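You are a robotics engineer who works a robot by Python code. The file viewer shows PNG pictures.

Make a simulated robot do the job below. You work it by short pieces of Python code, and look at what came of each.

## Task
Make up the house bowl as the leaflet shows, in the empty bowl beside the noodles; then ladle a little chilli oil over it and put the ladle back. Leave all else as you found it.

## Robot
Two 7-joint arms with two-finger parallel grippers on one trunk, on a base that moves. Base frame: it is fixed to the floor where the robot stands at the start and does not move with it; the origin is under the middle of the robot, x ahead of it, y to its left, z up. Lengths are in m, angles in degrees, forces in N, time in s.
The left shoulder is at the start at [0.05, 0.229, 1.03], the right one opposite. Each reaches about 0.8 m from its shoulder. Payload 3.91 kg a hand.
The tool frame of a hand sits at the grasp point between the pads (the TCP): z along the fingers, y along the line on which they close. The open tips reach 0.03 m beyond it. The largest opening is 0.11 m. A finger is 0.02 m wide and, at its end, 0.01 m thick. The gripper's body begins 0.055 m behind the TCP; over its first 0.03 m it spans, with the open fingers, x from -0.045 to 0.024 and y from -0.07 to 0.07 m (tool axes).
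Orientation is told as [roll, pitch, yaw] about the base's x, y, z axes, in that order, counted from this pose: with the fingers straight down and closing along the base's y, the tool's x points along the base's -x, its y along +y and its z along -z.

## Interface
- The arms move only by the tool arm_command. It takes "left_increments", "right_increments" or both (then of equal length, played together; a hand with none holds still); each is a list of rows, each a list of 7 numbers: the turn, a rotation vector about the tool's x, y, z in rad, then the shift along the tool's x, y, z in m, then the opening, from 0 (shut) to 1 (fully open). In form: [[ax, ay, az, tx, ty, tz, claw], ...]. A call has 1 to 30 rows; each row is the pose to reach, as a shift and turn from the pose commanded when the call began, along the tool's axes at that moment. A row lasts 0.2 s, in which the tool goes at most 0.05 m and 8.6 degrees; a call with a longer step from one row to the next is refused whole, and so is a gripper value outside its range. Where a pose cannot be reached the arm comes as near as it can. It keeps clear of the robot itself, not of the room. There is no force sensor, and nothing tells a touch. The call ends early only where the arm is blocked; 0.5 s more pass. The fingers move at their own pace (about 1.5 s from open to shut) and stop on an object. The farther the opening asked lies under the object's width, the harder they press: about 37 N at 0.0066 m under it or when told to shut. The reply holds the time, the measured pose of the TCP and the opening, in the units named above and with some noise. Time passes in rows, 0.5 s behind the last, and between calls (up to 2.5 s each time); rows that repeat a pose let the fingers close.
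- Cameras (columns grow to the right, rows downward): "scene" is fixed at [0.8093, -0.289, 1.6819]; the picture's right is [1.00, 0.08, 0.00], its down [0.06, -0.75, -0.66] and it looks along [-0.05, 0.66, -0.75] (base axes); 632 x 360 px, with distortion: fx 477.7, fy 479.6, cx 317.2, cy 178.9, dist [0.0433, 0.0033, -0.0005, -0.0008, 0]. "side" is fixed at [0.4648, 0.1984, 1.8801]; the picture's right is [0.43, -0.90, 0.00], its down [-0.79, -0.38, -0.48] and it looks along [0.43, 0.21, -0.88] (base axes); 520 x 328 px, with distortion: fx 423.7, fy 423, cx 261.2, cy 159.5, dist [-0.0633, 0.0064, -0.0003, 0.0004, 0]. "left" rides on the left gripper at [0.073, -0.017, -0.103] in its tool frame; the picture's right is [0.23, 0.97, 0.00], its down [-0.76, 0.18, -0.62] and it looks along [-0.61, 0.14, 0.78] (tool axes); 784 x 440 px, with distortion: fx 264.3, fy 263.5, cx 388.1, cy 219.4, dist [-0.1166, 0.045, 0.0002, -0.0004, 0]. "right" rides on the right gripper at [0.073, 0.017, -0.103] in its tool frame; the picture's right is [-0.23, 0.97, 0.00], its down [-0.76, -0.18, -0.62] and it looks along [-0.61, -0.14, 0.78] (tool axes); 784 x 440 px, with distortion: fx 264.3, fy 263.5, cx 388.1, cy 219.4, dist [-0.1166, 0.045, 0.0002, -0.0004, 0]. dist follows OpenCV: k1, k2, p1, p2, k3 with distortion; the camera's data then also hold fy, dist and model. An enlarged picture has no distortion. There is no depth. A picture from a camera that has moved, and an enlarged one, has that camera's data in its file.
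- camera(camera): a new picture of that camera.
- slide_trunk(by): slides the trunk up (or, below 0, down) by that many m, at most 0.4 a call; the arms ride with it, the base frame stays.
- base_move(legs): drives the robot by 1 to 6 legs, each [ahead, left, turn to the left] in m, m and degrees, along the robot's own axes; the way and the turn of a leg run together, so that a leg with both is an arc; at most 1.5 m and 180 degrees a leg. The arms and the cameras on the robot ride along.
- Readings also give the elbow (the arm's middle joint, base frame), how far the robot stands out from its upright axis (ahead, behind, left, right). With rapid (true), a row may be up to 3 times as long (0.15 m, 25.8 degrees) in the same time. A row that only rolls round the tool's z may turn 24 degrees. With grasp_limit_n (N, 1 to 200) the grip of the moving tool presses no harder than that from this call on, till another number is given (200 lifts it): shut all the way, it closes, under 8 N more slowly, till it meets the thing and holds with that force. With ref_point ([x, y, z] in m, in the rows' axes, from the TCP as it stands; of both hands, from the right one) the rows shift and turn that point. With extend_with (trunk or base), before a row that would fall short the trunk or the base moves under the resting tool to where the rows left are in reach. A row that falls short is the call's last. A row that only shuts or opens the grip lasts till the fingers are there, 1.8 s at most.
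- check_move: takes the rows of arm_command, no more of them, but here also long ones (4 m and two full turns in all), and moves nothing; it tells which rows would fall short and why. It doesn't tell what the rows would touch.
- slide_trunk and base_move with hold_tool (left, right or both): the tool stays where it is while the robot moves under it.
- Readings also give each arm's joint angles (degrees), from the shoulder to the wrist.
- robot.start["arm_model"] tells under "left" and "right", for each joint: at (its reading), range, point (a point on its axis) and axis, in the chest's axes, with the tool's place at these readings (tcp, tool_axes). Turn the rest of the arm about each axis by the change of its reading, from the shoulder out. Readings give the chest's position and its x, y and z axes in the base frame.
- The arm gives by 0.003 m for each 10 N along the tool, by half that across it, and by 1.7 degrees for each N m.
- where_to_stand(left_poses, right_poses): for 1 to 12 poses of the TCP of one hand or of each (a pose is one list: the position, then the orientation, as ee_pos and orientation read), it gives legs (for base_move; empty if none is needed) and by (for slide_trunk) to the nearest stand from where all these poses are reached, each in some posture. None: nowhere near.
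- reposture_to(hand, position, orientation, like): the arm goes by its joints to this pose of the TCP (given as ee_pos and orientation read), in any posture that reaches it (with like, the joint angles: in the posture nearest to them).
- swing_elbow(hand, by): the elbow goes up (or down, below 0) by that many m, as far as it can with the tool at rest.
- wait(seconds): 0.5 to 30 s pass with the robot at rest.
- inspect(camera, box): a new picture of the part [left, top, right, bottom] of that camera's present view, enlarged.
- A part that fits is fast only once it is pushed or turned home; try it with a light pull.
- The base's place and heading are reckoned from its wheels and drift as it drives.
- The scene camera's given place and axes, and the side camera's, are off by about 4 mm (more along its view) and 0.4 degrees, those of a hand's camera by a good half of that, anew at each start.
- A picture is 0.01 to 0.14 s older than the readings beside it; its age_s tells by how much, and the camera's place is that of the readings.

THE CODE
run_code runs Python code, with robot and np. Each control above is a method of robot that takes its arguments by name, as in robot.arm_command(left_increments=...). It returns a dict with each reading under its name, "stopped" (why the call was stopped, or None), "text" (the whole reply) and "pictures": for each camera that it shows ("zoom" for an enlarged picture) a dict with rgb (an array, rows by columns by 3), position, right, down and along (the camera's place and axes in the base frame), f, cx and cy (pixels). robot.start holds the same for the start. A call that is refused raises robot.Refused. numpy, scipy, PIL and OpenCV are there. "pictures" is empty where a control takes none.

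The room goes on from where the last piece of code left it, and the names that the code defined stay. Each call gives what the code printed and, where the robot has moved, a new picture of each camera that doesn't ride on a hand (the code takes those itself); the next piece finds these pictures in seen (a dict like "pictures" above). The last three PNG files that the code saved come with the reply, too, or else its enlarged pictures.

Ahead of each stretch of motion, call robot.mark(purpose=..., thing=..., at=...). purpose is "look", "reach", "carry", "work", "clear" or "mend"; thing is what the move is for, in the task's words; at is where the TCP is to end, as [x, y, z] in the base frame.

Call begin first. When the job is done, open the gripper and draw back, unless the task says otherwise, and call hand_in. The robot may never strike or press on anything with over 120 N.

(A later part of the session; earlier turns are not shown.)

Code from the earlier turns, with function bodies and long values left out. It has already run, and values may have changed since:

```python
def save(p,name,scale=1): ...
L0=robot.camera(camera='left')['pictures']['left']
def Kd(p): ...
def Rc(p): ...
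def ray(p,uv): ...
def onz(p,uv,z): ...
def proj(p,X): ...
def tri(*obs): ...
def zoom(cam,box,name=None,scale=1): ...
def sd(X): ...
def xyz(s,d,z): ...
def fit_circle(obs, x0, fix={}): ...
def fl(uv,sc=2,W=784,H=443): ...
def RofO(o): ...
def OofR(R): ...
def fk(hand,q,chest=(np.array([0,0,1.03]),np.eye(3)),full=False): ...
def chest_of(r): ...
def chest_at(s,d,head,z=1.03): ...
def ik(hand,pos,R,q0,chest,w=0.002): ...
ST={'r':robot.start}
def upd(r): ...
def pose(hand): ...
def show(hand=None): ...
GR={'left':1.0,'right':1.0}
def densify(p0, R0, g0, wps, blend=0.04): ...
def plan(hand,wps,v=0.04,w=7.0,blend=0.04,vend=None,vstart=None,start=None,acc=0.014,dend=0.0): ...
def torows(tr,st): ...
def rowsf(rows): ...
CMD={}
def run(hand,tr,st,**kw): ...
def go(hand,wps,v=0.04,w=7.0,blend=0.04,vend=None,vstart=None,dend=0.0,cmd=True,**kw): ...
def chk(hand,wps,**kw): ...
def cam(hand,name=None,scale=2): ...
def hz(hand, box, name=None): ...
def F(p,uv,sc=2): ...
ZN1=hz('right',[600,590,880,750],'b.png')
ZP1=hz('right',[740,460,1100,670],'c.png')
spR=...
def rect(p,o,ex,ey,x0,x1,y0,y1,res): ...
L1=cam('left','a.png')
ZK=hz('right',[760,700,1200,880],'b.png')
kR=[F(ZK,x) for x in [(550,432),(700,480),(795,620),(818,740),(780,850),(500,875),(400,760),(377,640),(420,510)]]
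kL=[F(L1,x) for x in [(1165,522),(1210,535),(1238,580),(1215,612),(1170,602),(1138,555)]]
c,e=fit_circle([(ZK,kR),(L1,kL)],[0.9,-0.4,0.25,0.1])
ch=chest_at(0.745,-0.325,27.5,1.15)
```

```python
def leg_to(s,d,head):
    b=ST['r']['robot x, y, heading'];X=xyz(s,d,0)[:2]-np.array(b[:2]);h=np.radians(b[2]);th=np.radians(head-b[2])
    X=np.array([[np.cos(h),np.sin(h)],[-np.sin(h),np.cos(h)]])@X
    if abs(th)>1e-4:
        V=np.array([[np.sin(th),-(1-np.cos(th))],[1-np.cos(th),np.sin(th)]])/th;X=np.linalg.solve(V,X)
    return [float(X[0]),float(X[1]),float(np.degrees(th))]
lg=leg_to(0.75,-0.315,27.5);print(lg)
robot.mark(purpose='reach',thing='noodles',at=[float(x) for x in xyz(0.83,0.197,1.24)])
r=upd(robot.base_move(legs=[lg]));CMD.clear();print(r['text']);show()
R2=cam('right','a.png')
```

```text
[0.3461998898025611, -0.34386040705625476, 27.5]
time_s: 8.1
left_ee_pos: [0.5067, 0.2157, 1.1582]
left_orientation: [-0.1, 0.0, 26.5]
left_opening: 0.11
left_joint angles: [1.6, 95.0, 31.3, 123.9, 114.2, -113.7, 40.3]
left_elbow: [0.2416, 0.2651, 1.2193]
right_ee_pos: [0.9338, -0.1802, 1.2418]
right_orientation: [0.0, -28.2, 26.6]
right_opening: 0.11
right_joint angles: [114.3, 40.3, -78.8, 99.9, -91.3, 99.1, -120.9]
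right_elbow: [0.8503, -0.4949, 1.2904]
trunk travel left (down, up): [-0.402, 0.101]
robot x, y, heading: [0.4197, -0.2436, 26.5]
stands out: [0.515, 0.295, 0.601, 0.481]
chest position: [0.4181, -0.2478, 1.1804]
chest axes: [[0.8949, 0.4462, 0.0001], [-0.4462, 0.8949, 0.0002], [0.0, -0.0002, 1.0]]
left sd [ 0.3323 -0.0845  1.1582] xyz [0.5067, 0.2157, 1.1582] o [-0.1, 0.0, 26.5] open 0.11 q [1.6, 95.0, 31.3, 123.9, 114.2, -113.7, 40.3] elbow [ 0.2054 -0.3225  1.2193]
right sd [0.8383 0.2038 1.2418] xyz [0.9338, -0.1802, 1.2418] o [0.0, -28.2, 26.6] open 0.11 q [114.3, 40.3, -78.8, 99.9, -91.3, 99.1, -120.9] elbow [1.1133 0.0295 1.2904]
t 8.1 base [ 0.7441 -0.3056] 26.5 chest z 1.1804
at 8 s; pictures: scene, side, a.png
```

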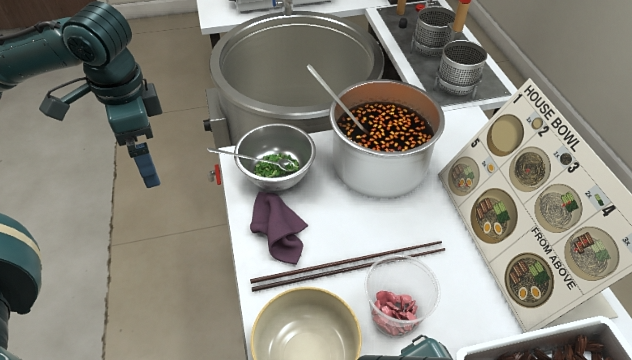

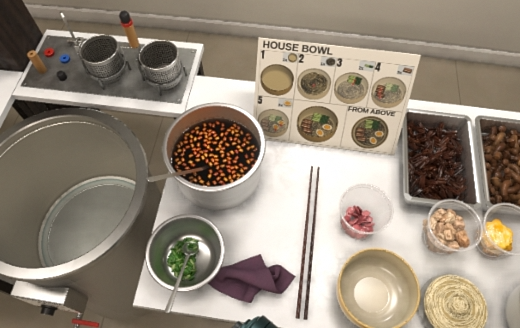

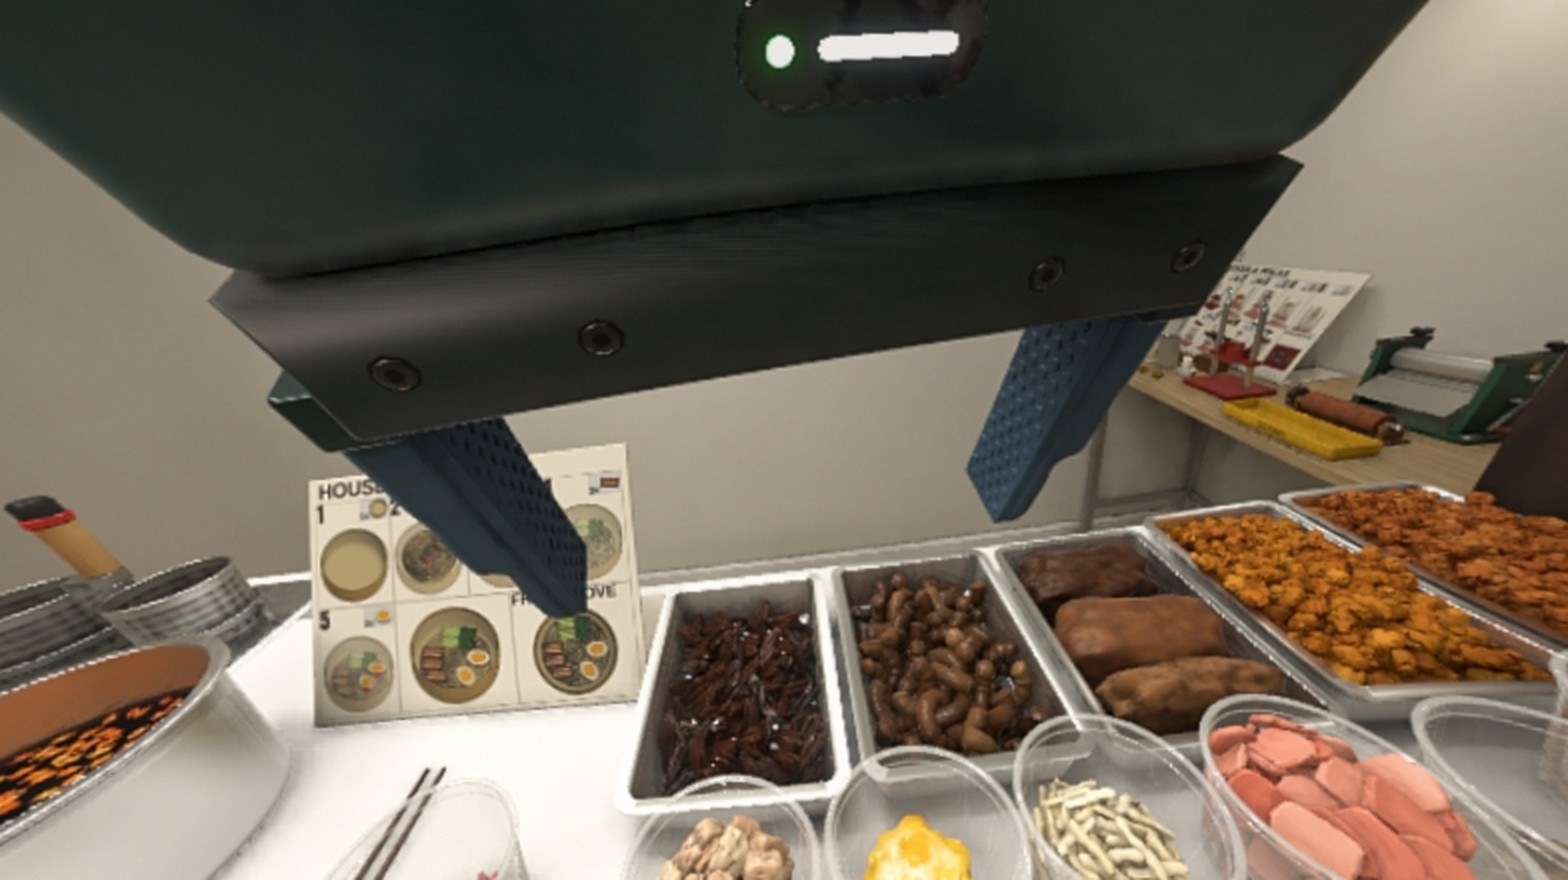

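```python
def Rd(ps): return RofO([0,0,17.5+ps])
def mk(purpose,thing,X): robot.mark(purpose=purpose,thing=thing,at=[round(float(x),4) for x in X])
X=xyz(0.775,0.107,0.975);mk('reach','noodles',X)
wp=[(xyz(0.78,0.11,1.08),Rd(-40),0.68),(X,Rd(-40),0.68)]
go('right',wp);show('right')
R3=cam('right','a.png')
```

```text
right sd [0.7739 0.1071 0.9749] xyz [0.8223, -0.1479, 0.9749] o [0.0, 0.1, -22.3] open 0.0756 q [90.2, 33.0, -92.9, 110.5, -90.7, 87.3, -53.7] elbow [1.0736 0.0692 1.1809]
t 11.1 base [ 0.7441 -0.3056] 26.5 chest z 1.1789
at 11 s; pictures: scene, side, a.png
```

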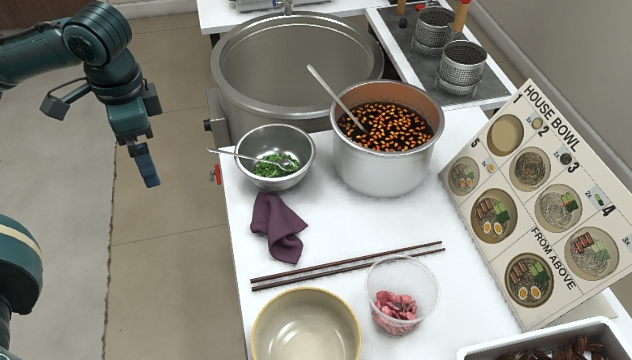

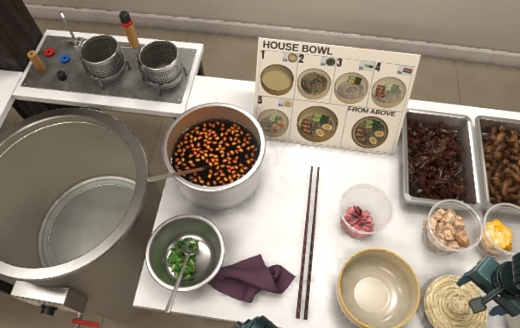

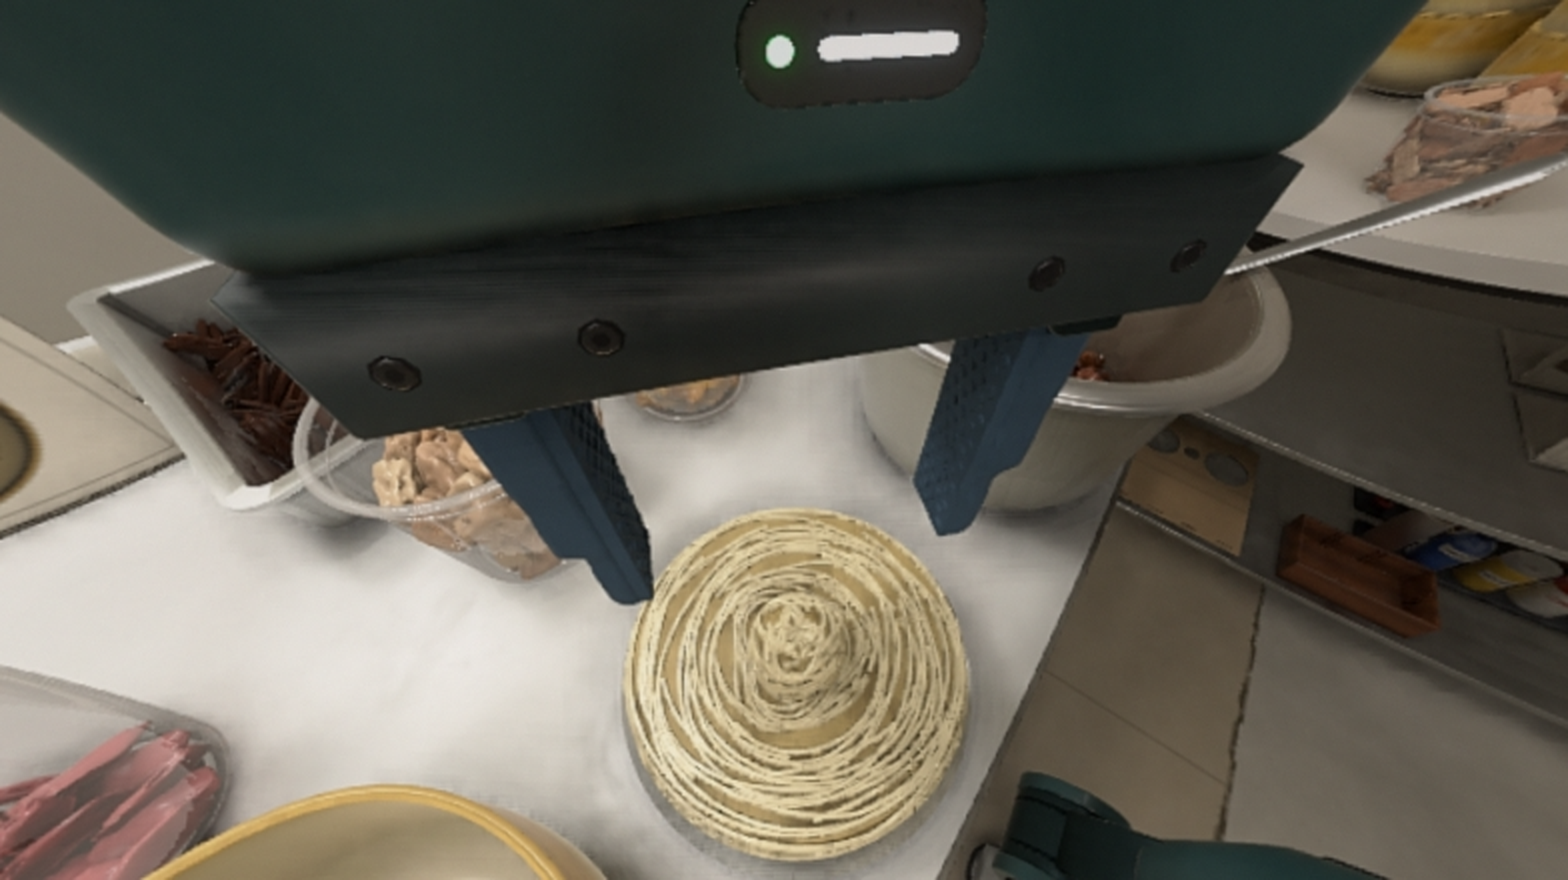

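```python
ZN2=hz('right',[480,490,1120,880],'a.png')
n3=[F(R3,x) for x in [(790,508),(880,532),(945,600),(969,685),(945,775),(880,838),(800,861),(710,838),(645,770),(624,685),(650,590),(715,526)]]
for z in (0.828,0.833,0.838): c,e=fit_circle([(R3,n3)],[0.82,-0.15,z,0.075],{2:z});print(sd(c[:3]),c[3],e)
b3=[F(R3,x) for x in [(150,874),(230,828),(310,797),(390,785),(470,801),(540,845)]]
c,e=fit_circle([(R3,b3)],[0.76,0.04,0.895,0.094],{2:0.8954,3:0.0936});print('bowl',sd(c[:3]),c[3],e)
for uv in [(1116,500),(1040,665),(945,865)]: print('edge',sd(onz(R3,F(R3,uv),0.808)))
for z in (0.86,0.865): print('knot',sd(onz(R3,F(R3,(796,630)),z)))
ZS=zoom('side',[400,235,520,328],'b.png',2.5)
print('tips',proj(R3,[pose('right')[0]+pose('right')[1]@np.array([x,y,0.03]) for y in (-0.0378,0.0378) for x in (-0.01,0.01)]))
```

```text
[0.7733 0.102  0.828 ] 0.07937811971611501 0.0010625251836650779
[0.7722 0.1012 0.833 ] 0.0777892898548076 0.0010412356385599425
[0.771  0.1004 0.838 ] 0.07620045412202948 0.0010199826936354434
bowl [0.5759 0.108  0.8954] 0.0936 0.00029388807946038875
edge [ 0.97   -0.0004  0.808 ]
edge [0.8462 0.0026 0.808 ]
edge [0.7448 0.0033 0.808 ]
knot [0.7744 0.1029 0.86  ]
knot [0.773  0.1019 0.865 ]
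tips [[333.7453 202.9308]
 [321.6167 175.1032]
 [457.7727 178.5234]
 [454.847  146.68  ]]
at 11 s; pictures: a.png, b.png
```

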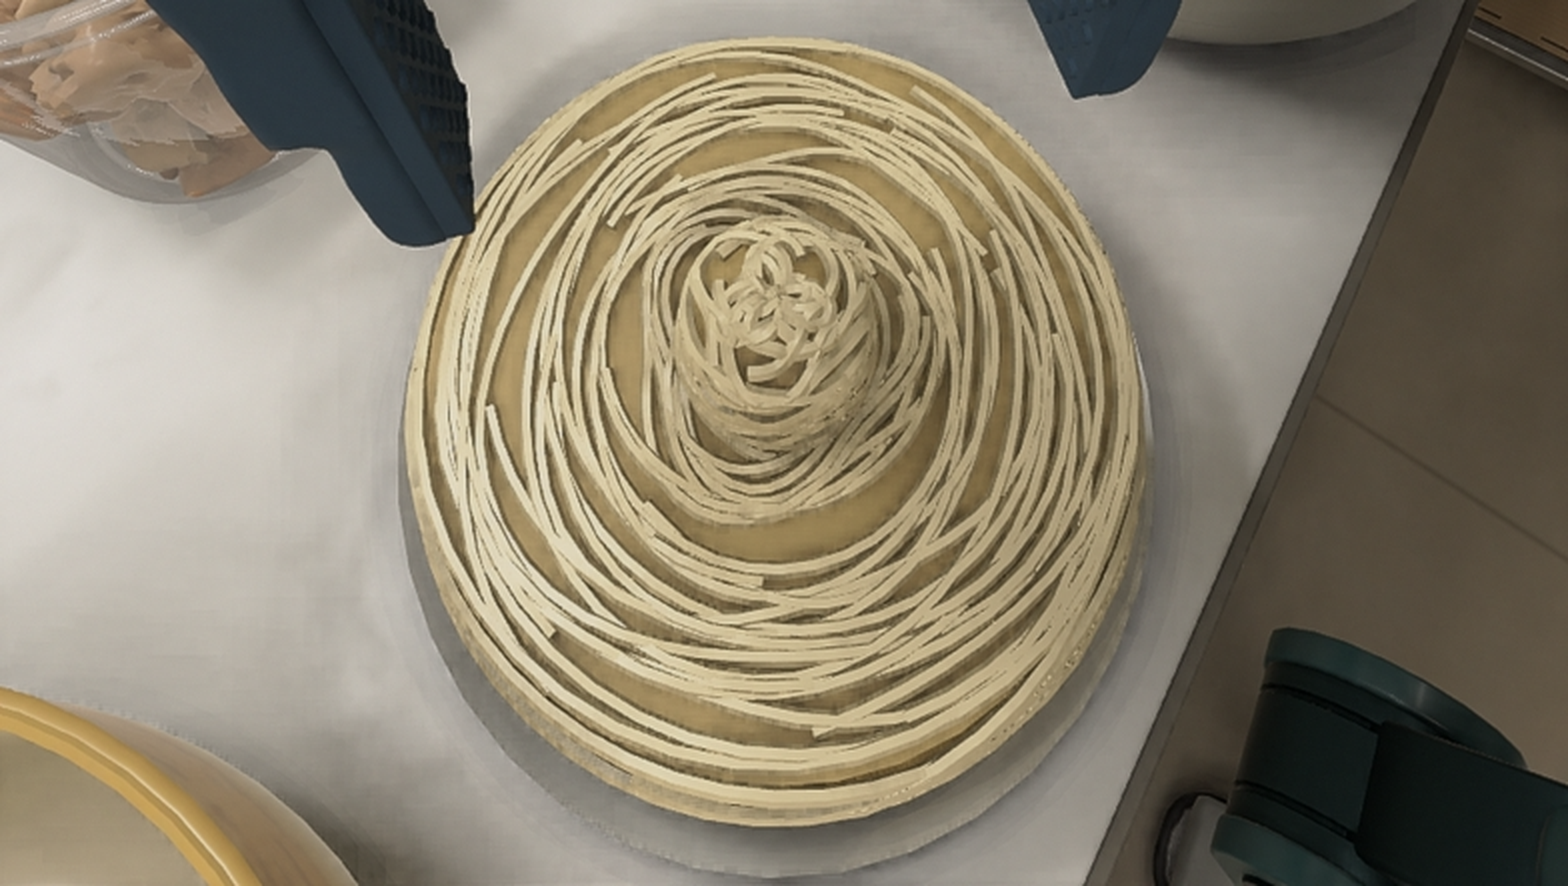

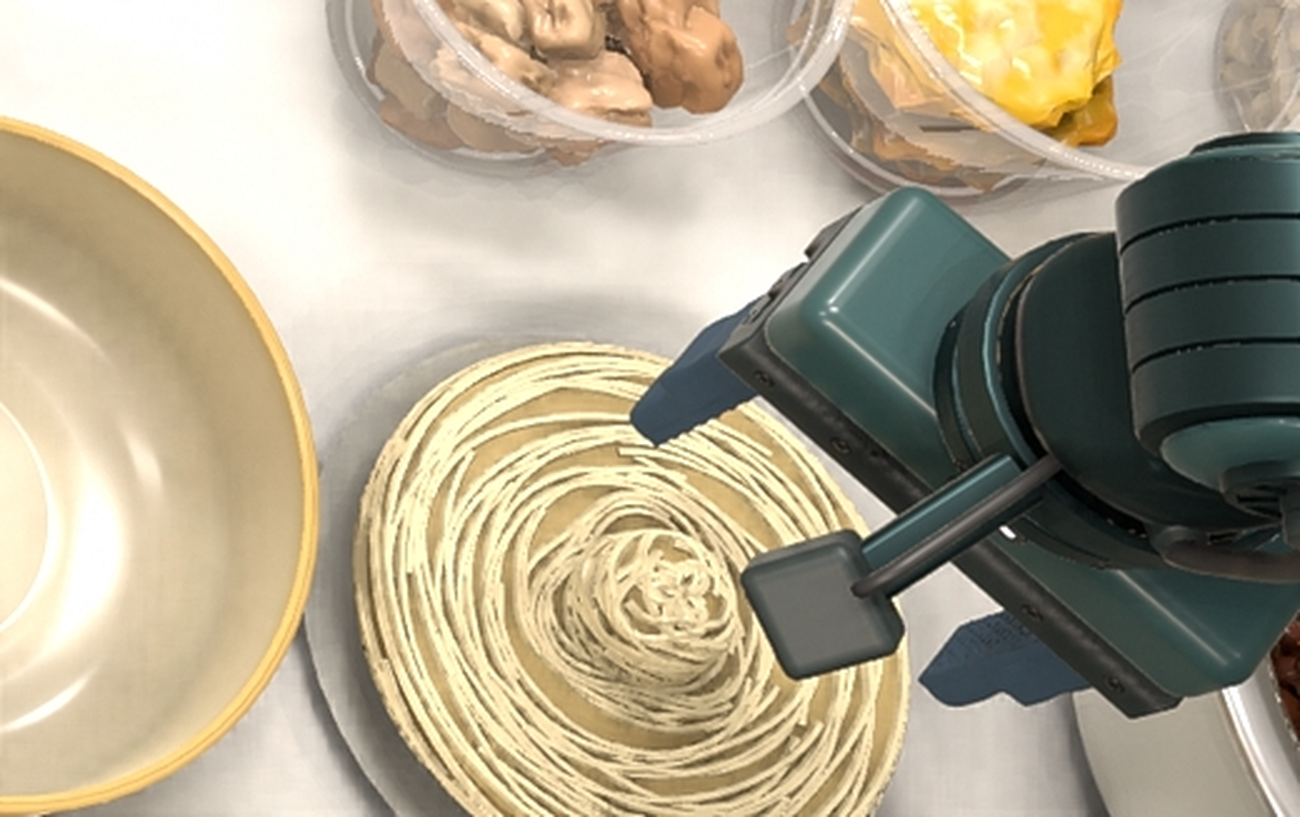

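```python
for a,b in [((762,582),(745,555)),((815,732),(730,660)),((547,632),(572,538)),((918,92),(1102,238)),((490,407),(600,378)),((775,298),(835,305)),((750,373),(787,357))]:
    X,e=tri((ZN2,F(ZN2,a)),(ZN1,F(ZN1,b)));print(sd(X),e)
X,e=tri((ZN2,F(ZN2,(775,298))),(ZS,(680/2.5,588/2.5)));print(sd(X),e)
for uv in [(675,340),(878,340)]: print(sd(onz(ZN2,F(ZN2,uv),0.853)))
```

```text
[0.7357 0.078  0.8413] [0.0006, 0.0006]
[0.7237 0.0574 0.8409] [0.0005, 0.0005]
[0.7067 0.1046 0.8388] [0.0002, 0.0002]
[0.8369 0.1077 0.8445] [0.0006, 0.0006]
[0.7266 0.1401 0.8402] [0.0008, 0.0008]
[0.7711 0.1016 0.8685] [0.0008, 0.0008]
[0.7579 0.0978 0.865 ] [0.0011, 0.0011]
[0.7648 0.0978 0.8936] [0.001, 0.001]
[0.7575 0.1155 0.853 ]
[0.7817 0.0834 0.853 ]
at 11 s; pictures: none, as the robot has not moved
```

```python
X=xyz(0.772,0.102,0.876);mk('reach','noodles',X)
go('right',[(xyz(0.772,0.102,0.92),Rd(-40),0.62),(X,Rd(-40),0.56)],v=0.03)
def grip(hand,g,n=1,**kw):
    r=upd(robot.arm_command(**{hand+'_increments':[[0,0,0,0,0,0,float(g)]]*n},**kw));GR[hand]=g;return r
grip('right',0.0,grasp_limit_n=15);show('right')
R4=cam('right','a.png')
```

```text
right sd [0.7726 0.1037 0.877 ] xyz [0.8186, -0.1477, 0.877] o [-0.1, 0.2, -22.4] open 0.0398 q [81.1, 30.9, -100.4, 106.8, -101.6, 78.1, -53.3] elbow [1.0618 0.071  1.1352]
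t 14.6 base [ 0.7441 -0.3056] 26.5 chest z 1.1791
at 15 s; pictures: scene, side, a.png
```

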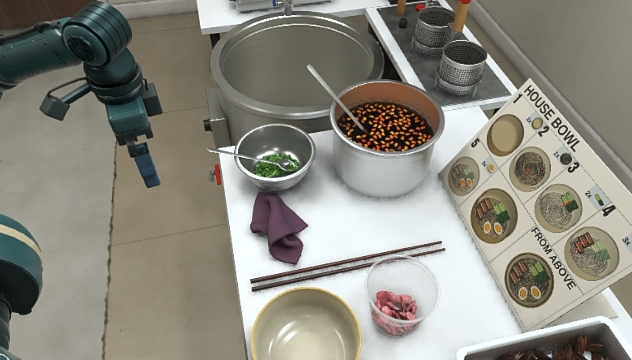

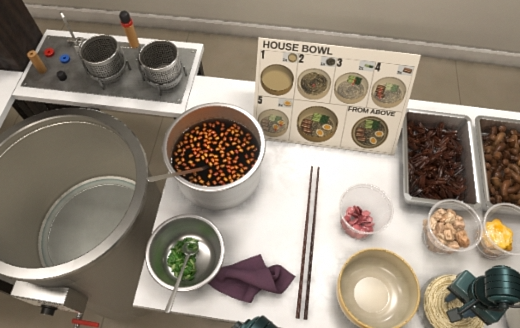

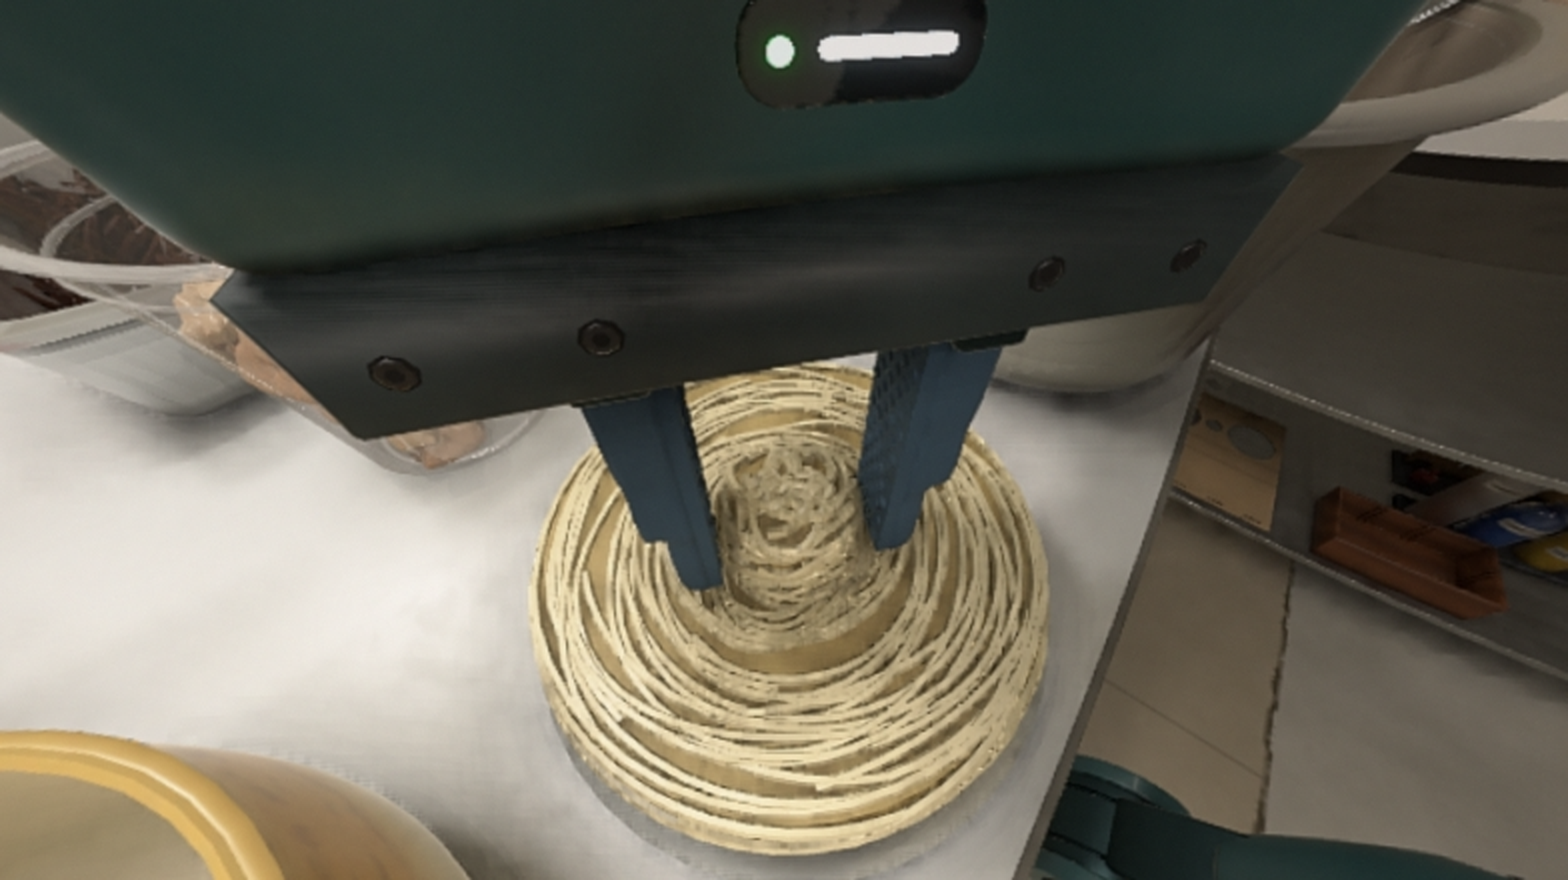

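```python
X=xyz(0.5765,0.109,0.975);mk('carry','noodles',xyz(0.5765,0.109,0.88))
go('right',[(xyz(0.772,0.102,0.995),Rd(-40),0),(xyz(0.5765,0.109,0.995),Rd(-40),0),(X,Rd(-40),0)],v=0.03,blend=0.03);show('right')
R5=cam('right','a.png')
ZS=zoom('side',[320,235,460,328],'b.png',2.5)
ZC=zoom('scene',[225,250,405,360],'c.png',2)
```

```text
right sd [0.5757 0.1112 0.9736] xyz [0.7666, 0.0424, 0.9736] o [-0.1, 0.2, -22.4] open 0.0395 q [88.2, -4.4, -92.4, 73.3, -90.7, 87.4, -53.5] elbow [0.8748 0.0769 1.1792]
t 17.4 base [ 0.7441 -0.3056] 26.5 chest z 1.1889
at 17 s; pictures: scene, side, a.png, b.png, c.png
```

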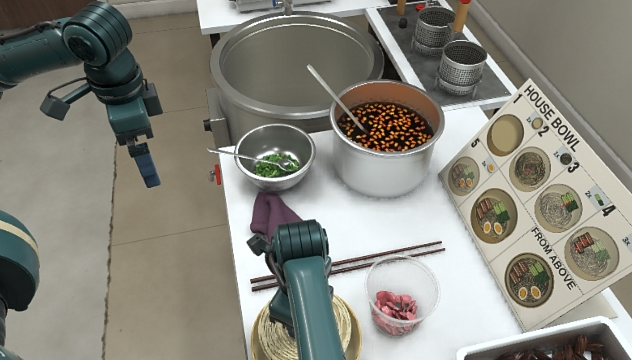

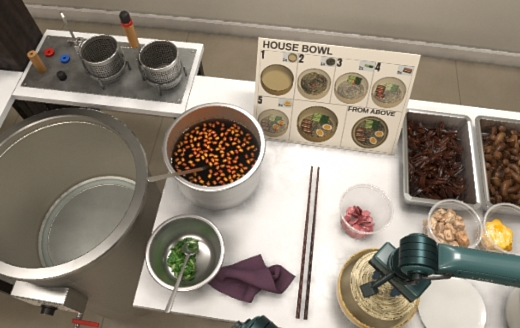

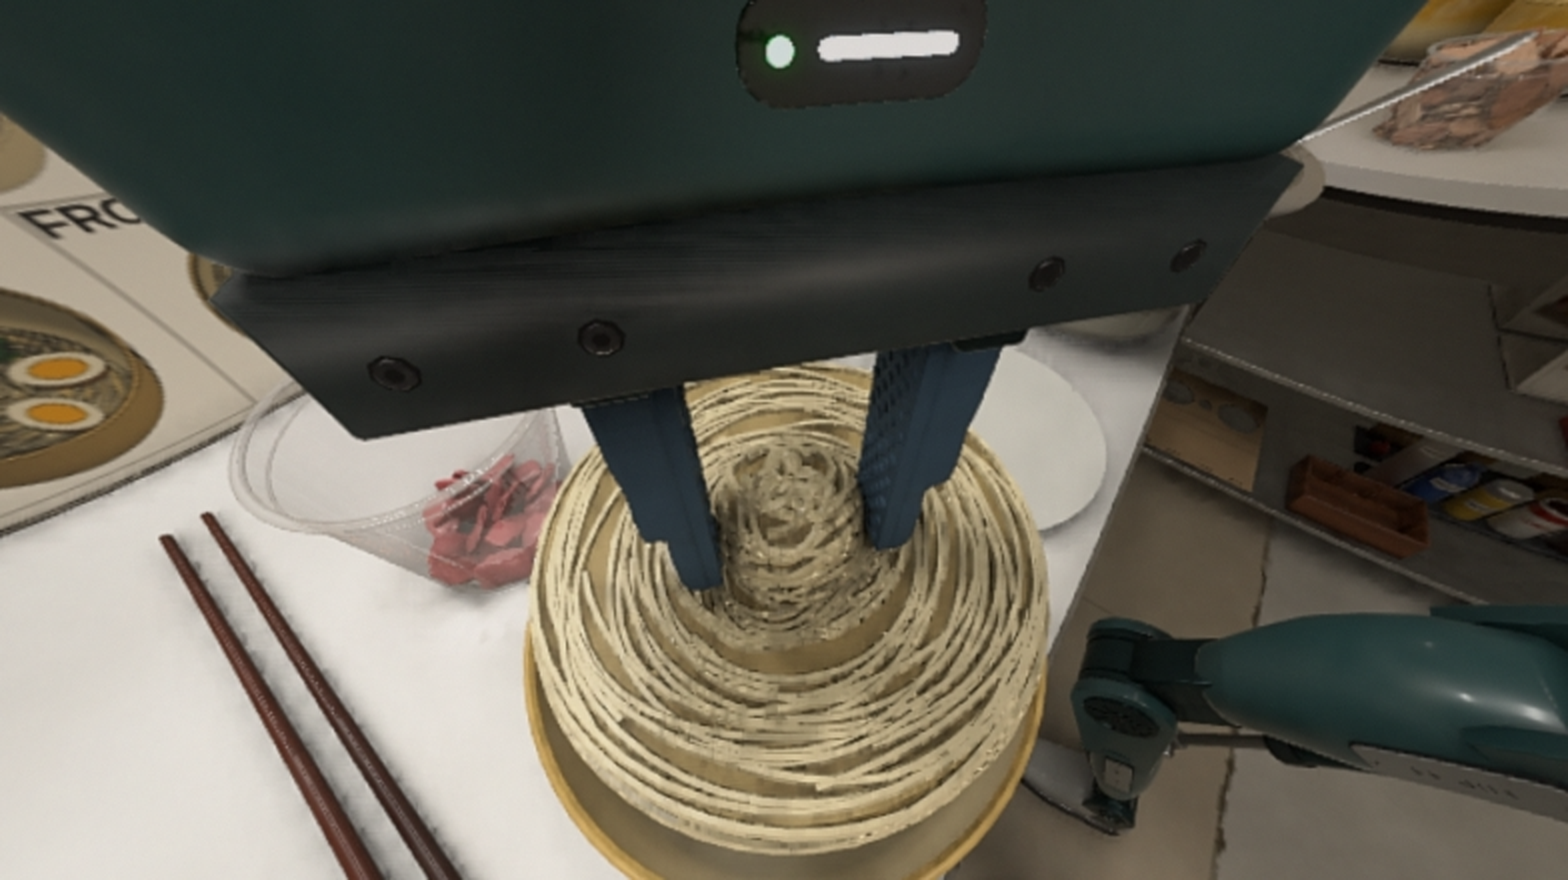

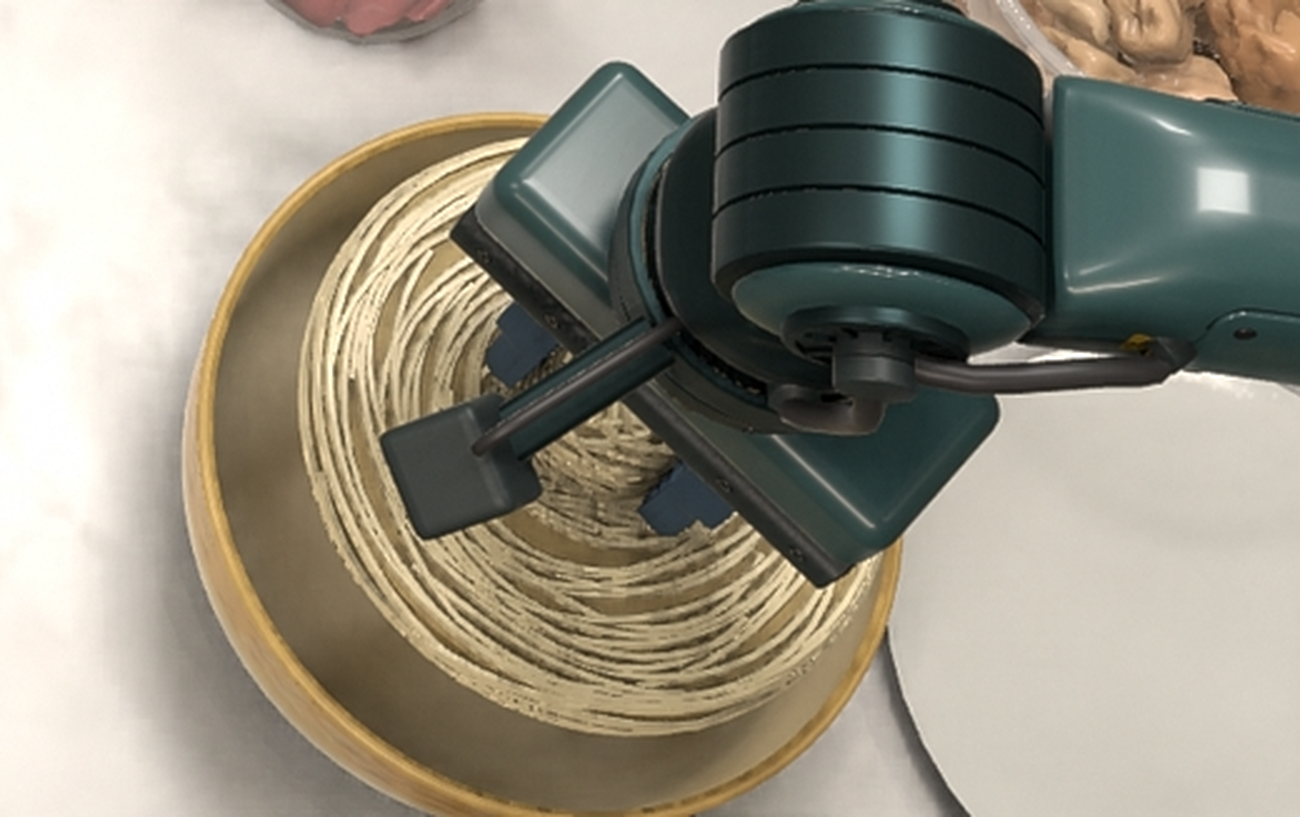

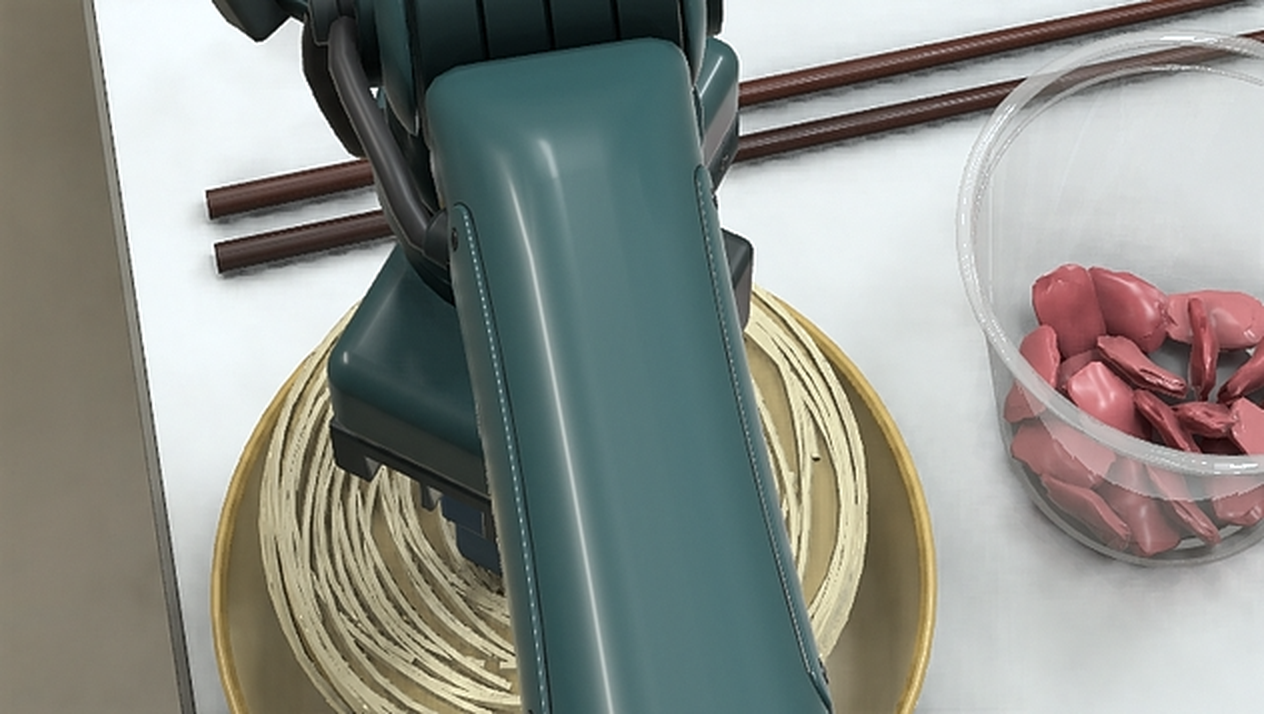

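```python
b5=[F(R5,x) for x in [(525,640),(525,700),(540,765),(580,830),(628,875),(945,875),(1000,815),(1035,740),(1047,680)]]
c,e=fit_circle([(R5,b5)],[0.76,0.04,0.895,0.094],{2:0.8954});print('bowl',sd(c[:3]),c[3],e)
n5=[F(R5,x) for x in [(600,447),(555,500),(529,590),(545,690),(610,785),(700,838),(800,855),(900,830),(990,755),(1040,660),(1046,570),(1020,490),(975,430),(790,365),(720,376)]]
for z in (0.93,0.936): c,e=fit_circle([(R5,n5)],[0.76,0.04,z,0.075],{2:z});print('nest',sd(c[:3]),c[3],e)
pl=[F(R5,x) for x in [(1010,348),(1060,372),(1095,412),(1107,455),(1092,500),(1045,528)]]
plS=np.array([(890,600),(905,700),(960,800),(1200,382),(1280,395)])/2.5
c,e=fit_circle([(R5,pl)],[0.82,-0.15,0.812,0.08],{2:0.812});print('plate',sd(c[:3]),c[3],e)
```

```text
bowl [0.5726 0.1099 0.8954] 0.09206792283121282 0.0005389546549619956
nest [0.5775 0.1113 0.93  ] 0.07905482587319877 0.0022921319543309365
nest [0.575  0.1095 0.936 ] 0.07582589561182275 0.002198528382928777
plate [0.776  0.0999 0.812 ] 0.08407561156327527 0.0014650594050173021
at 17 s; pictures: none, as the robot has not moved
```

```python
X=xyz(0.575,0.109,0.879);mk('carry','noodles',X)
go('right',[(xyz(0.575,0.109,0.93),Rd(-40),0),(X,Rd(-40),0)],v=0.02,vend=0.003,dend=0.006);show('right')
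R6=cam('right','a.png')
```

```text
right sd [0.574  0.1097 0.8794] xyz [0.7646, 0.0435, 0.8794] o [-0.1, 0.2, -22.4] open 0.0395 q [79.3, -6.2, -99.1, 68.6, -96.9, 78.9, -54.8] elbow [0.8672 0.0677 1.1289]
t 19.4 base [ 0.7441 -0.3056] 26.5 chest z 1.1889
at 19 s; pictures: scene, side, a.png
```

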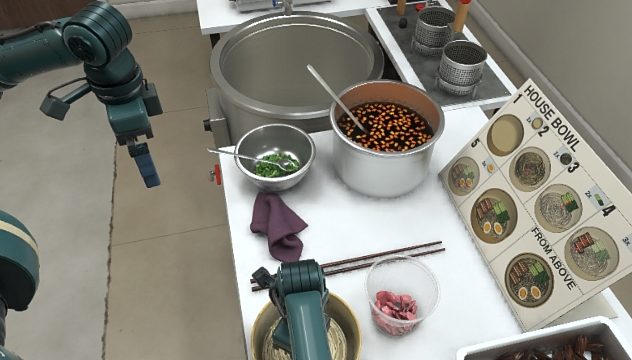

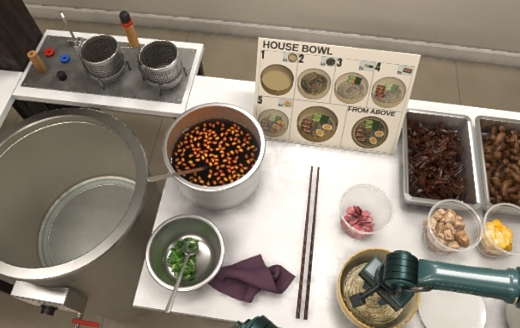

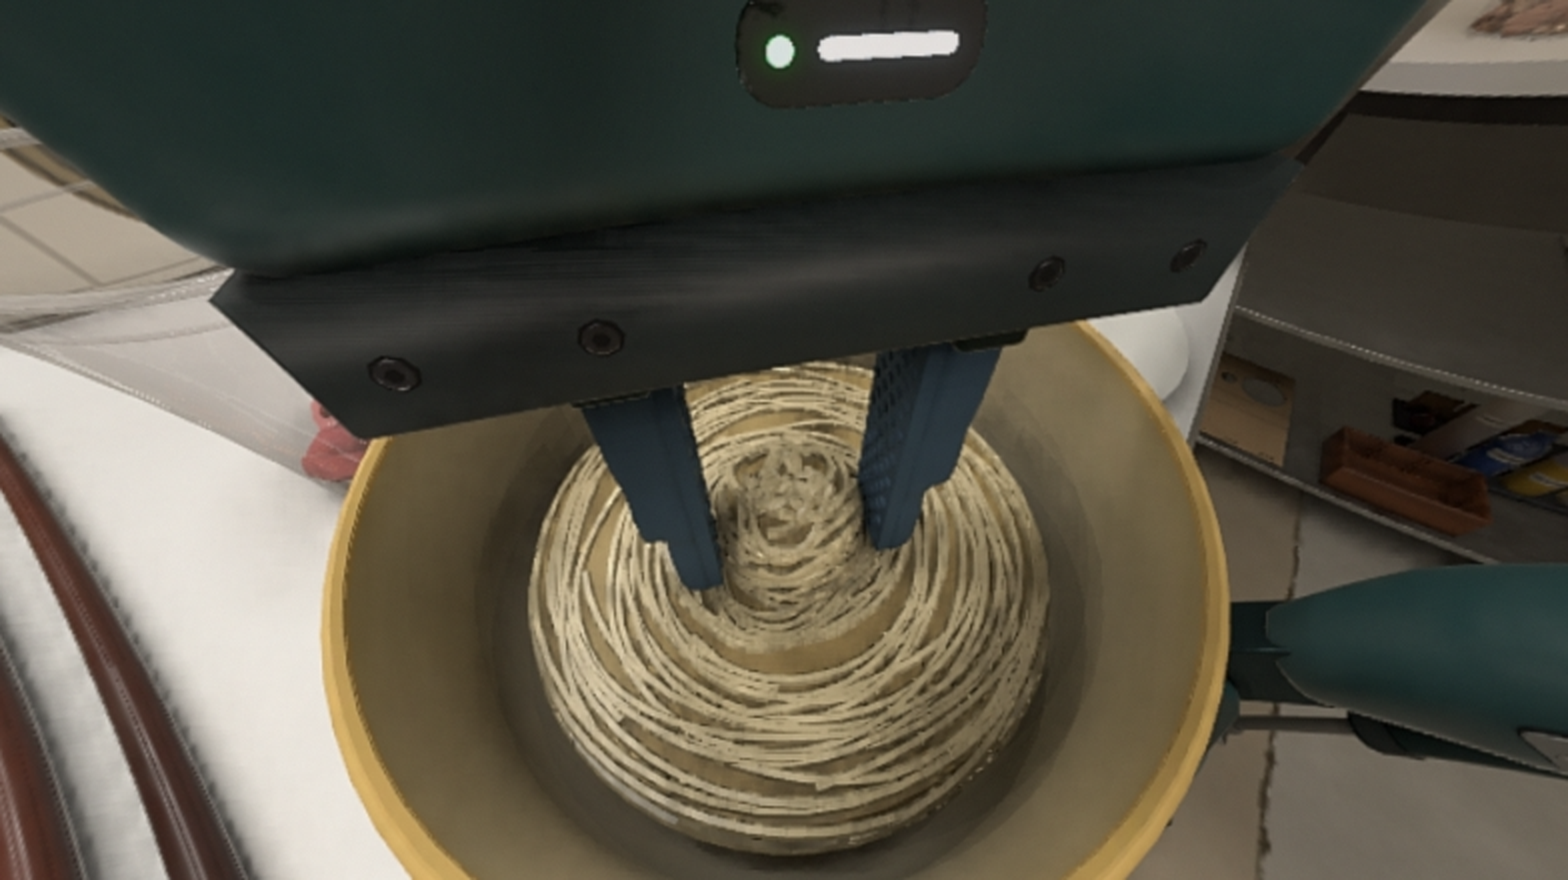

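```python
mk('clear','noodles',xyz(0.575,0.109,0.96))
grip('right',0.52)
go('right',[(xyz(0.575,0.109,0.97),Rd(-40),0.52)],v=0.04,vend=0.03)
R7=cam('right','b.png')
X=xyz(1.17,0.10,1.07);mk('reach','greens',X)
go('right',[(xyz(0.62,0.109,1.05),Rd(-45),0.52),(xyz(0.9,0.1,1.08),Rd(-70),0.52),(X,Rd(-100),0.52)],v=0.045,vstart=0.02);show('right')
R8=cam('right','a.png')
```

```text
right sd [1.17   0.1003 1.0691] xyz [0.9349, -0.5277, 1.0691] o [-0.5, 0.2, -82.4] open 0.0575 q [94.5, 93.3, -81.4, 108.1, -85.7, 102.7, -55.8] elbow [ 1.2749 -0.1726  1.1918]
t 25.1 base [ 0.7441 -0.3056] 26.5 chest z 1.1894
at 25 s; pictures: scene, side, b.png, a.png
```

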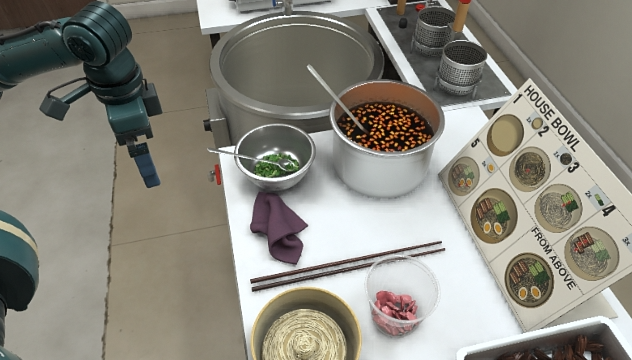

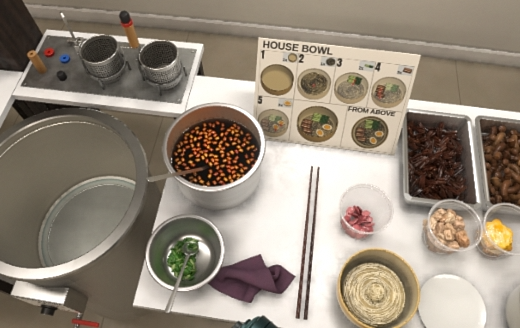

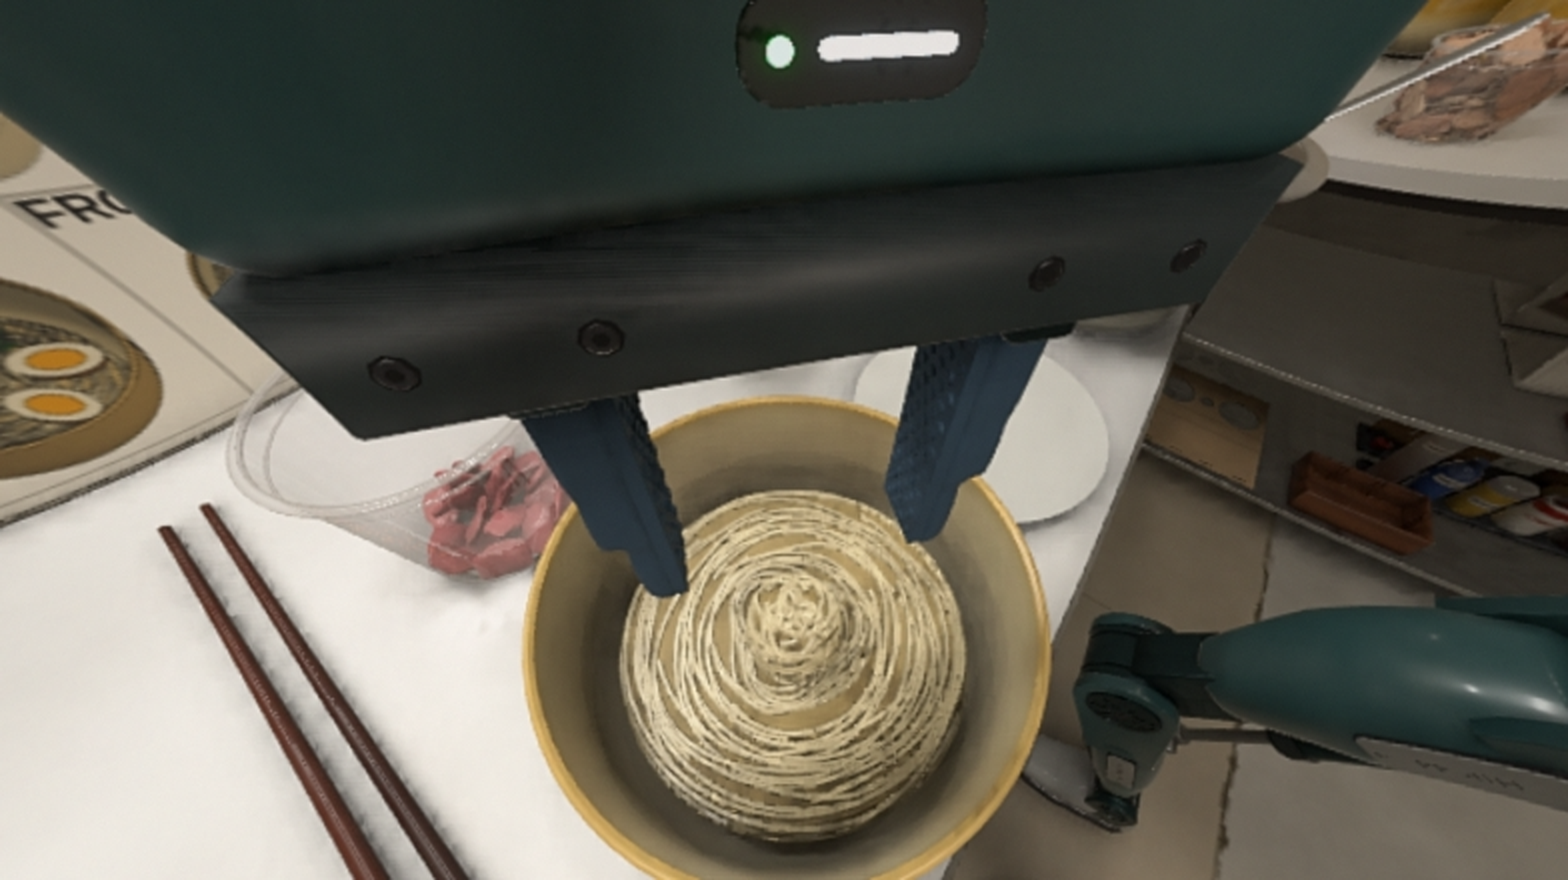

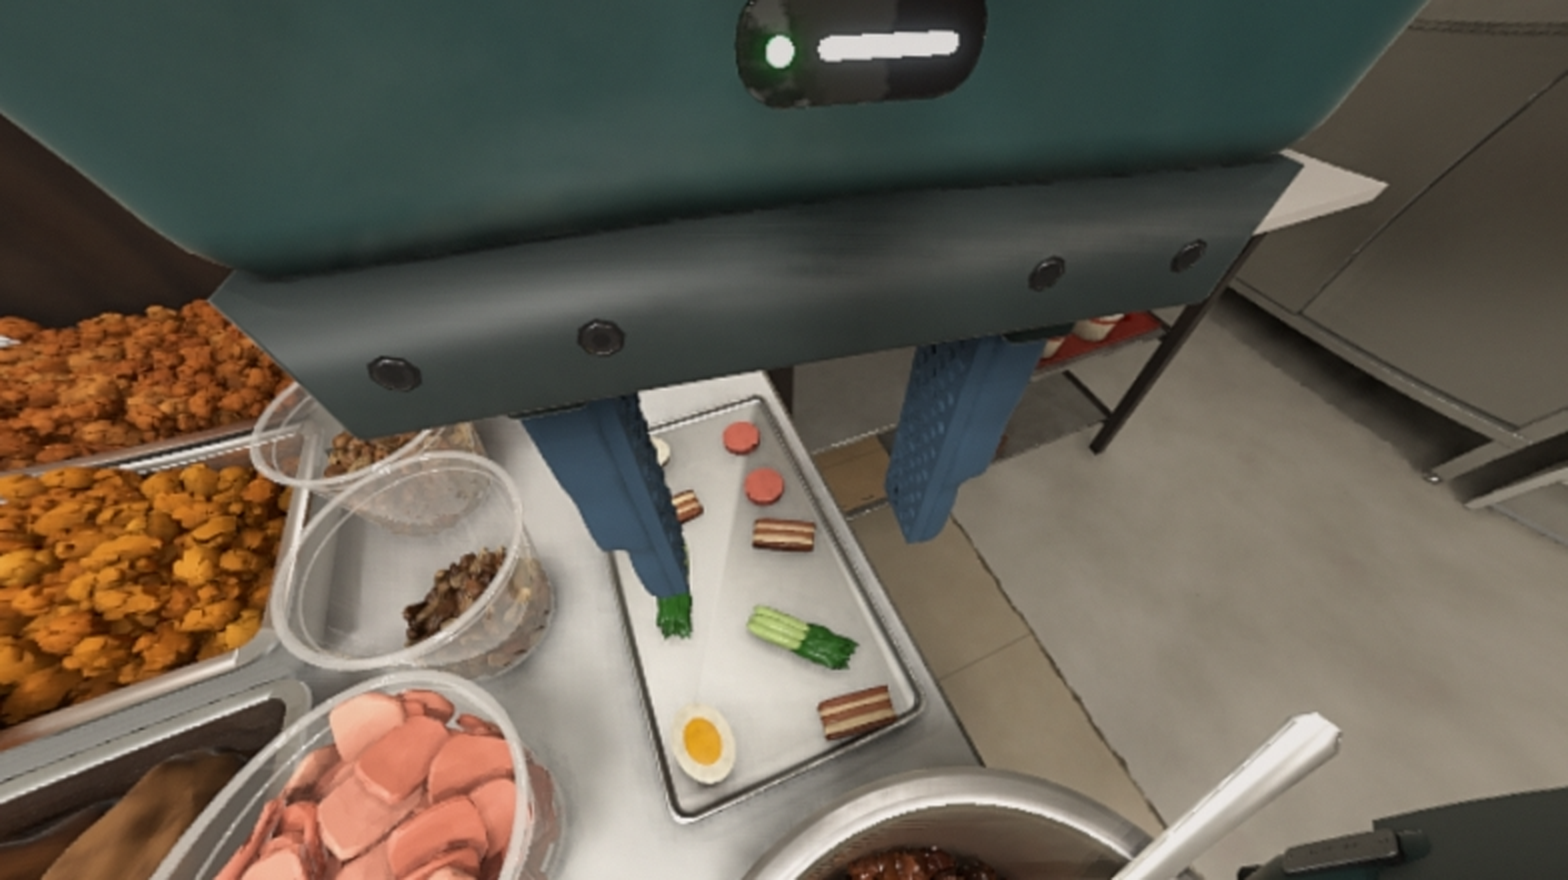

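```python
ZT2=hz('right',[600,560,1000,830],'a.png')
ZT3=hz('right',[600,380,920,600],'b.png')
b7=[F(R7,x) for x in [(790,396),(700,410),(570,510),(530,590),(523,680),(560,785),(640,872),(930,872),(1000,795),(1045,700),(1045,590),(1000,500),(870,408)]]
c,e=fit_circle([(R7,b7)],[0.76,0.04,0.895,0.094],{3:0.0936});print('bowl',sd(c[:3]),c[3],e)
n7=[F(R7,x) for x in [(790,490),(720,505),(640,585),(619,665),(645,750),(710,815),(800,840),(890,808),(950,735),(966,660),(940,570),(870,507)]]
c,e=fit_circle([(R7,n7)],[0.76,0.04,0.84,0.075],{3:0.0758});print('nest',sd(c[:3]),c[3],e)
X,e=tri((R8,F(R8,(1325,728))),(ZP1,F(ZP1,(1312,255))));print('spoon end',sd(X),e)
sp8=[F(R8,x) for x in [(745,876),(800,825),(870,785),(960,767),(1050,778),(1140,825),(1198,876)]]
c,e=fit_circle([(ZP1,spR),(R8,sp8)],[0.9,-0.35,0.93,0.115]);print('steel pot',sd(c[:3]),c[3],e)
```

```text
bowl [0.5722 0.1112 0.8926] 0.0936 0.0014685298420699378
nest [0.5731 0.1083 0.8408] 0.0758 0.0009049589111655987
spoon end [ 1.0571 -0.0444  0.9873] [0.0035, 0.0035]
steel pot [0.9901 0.1033 0.9302] 0.11491964239349468 0.0034230308199086484
at 25 s; pictures: a.png, b.png
```

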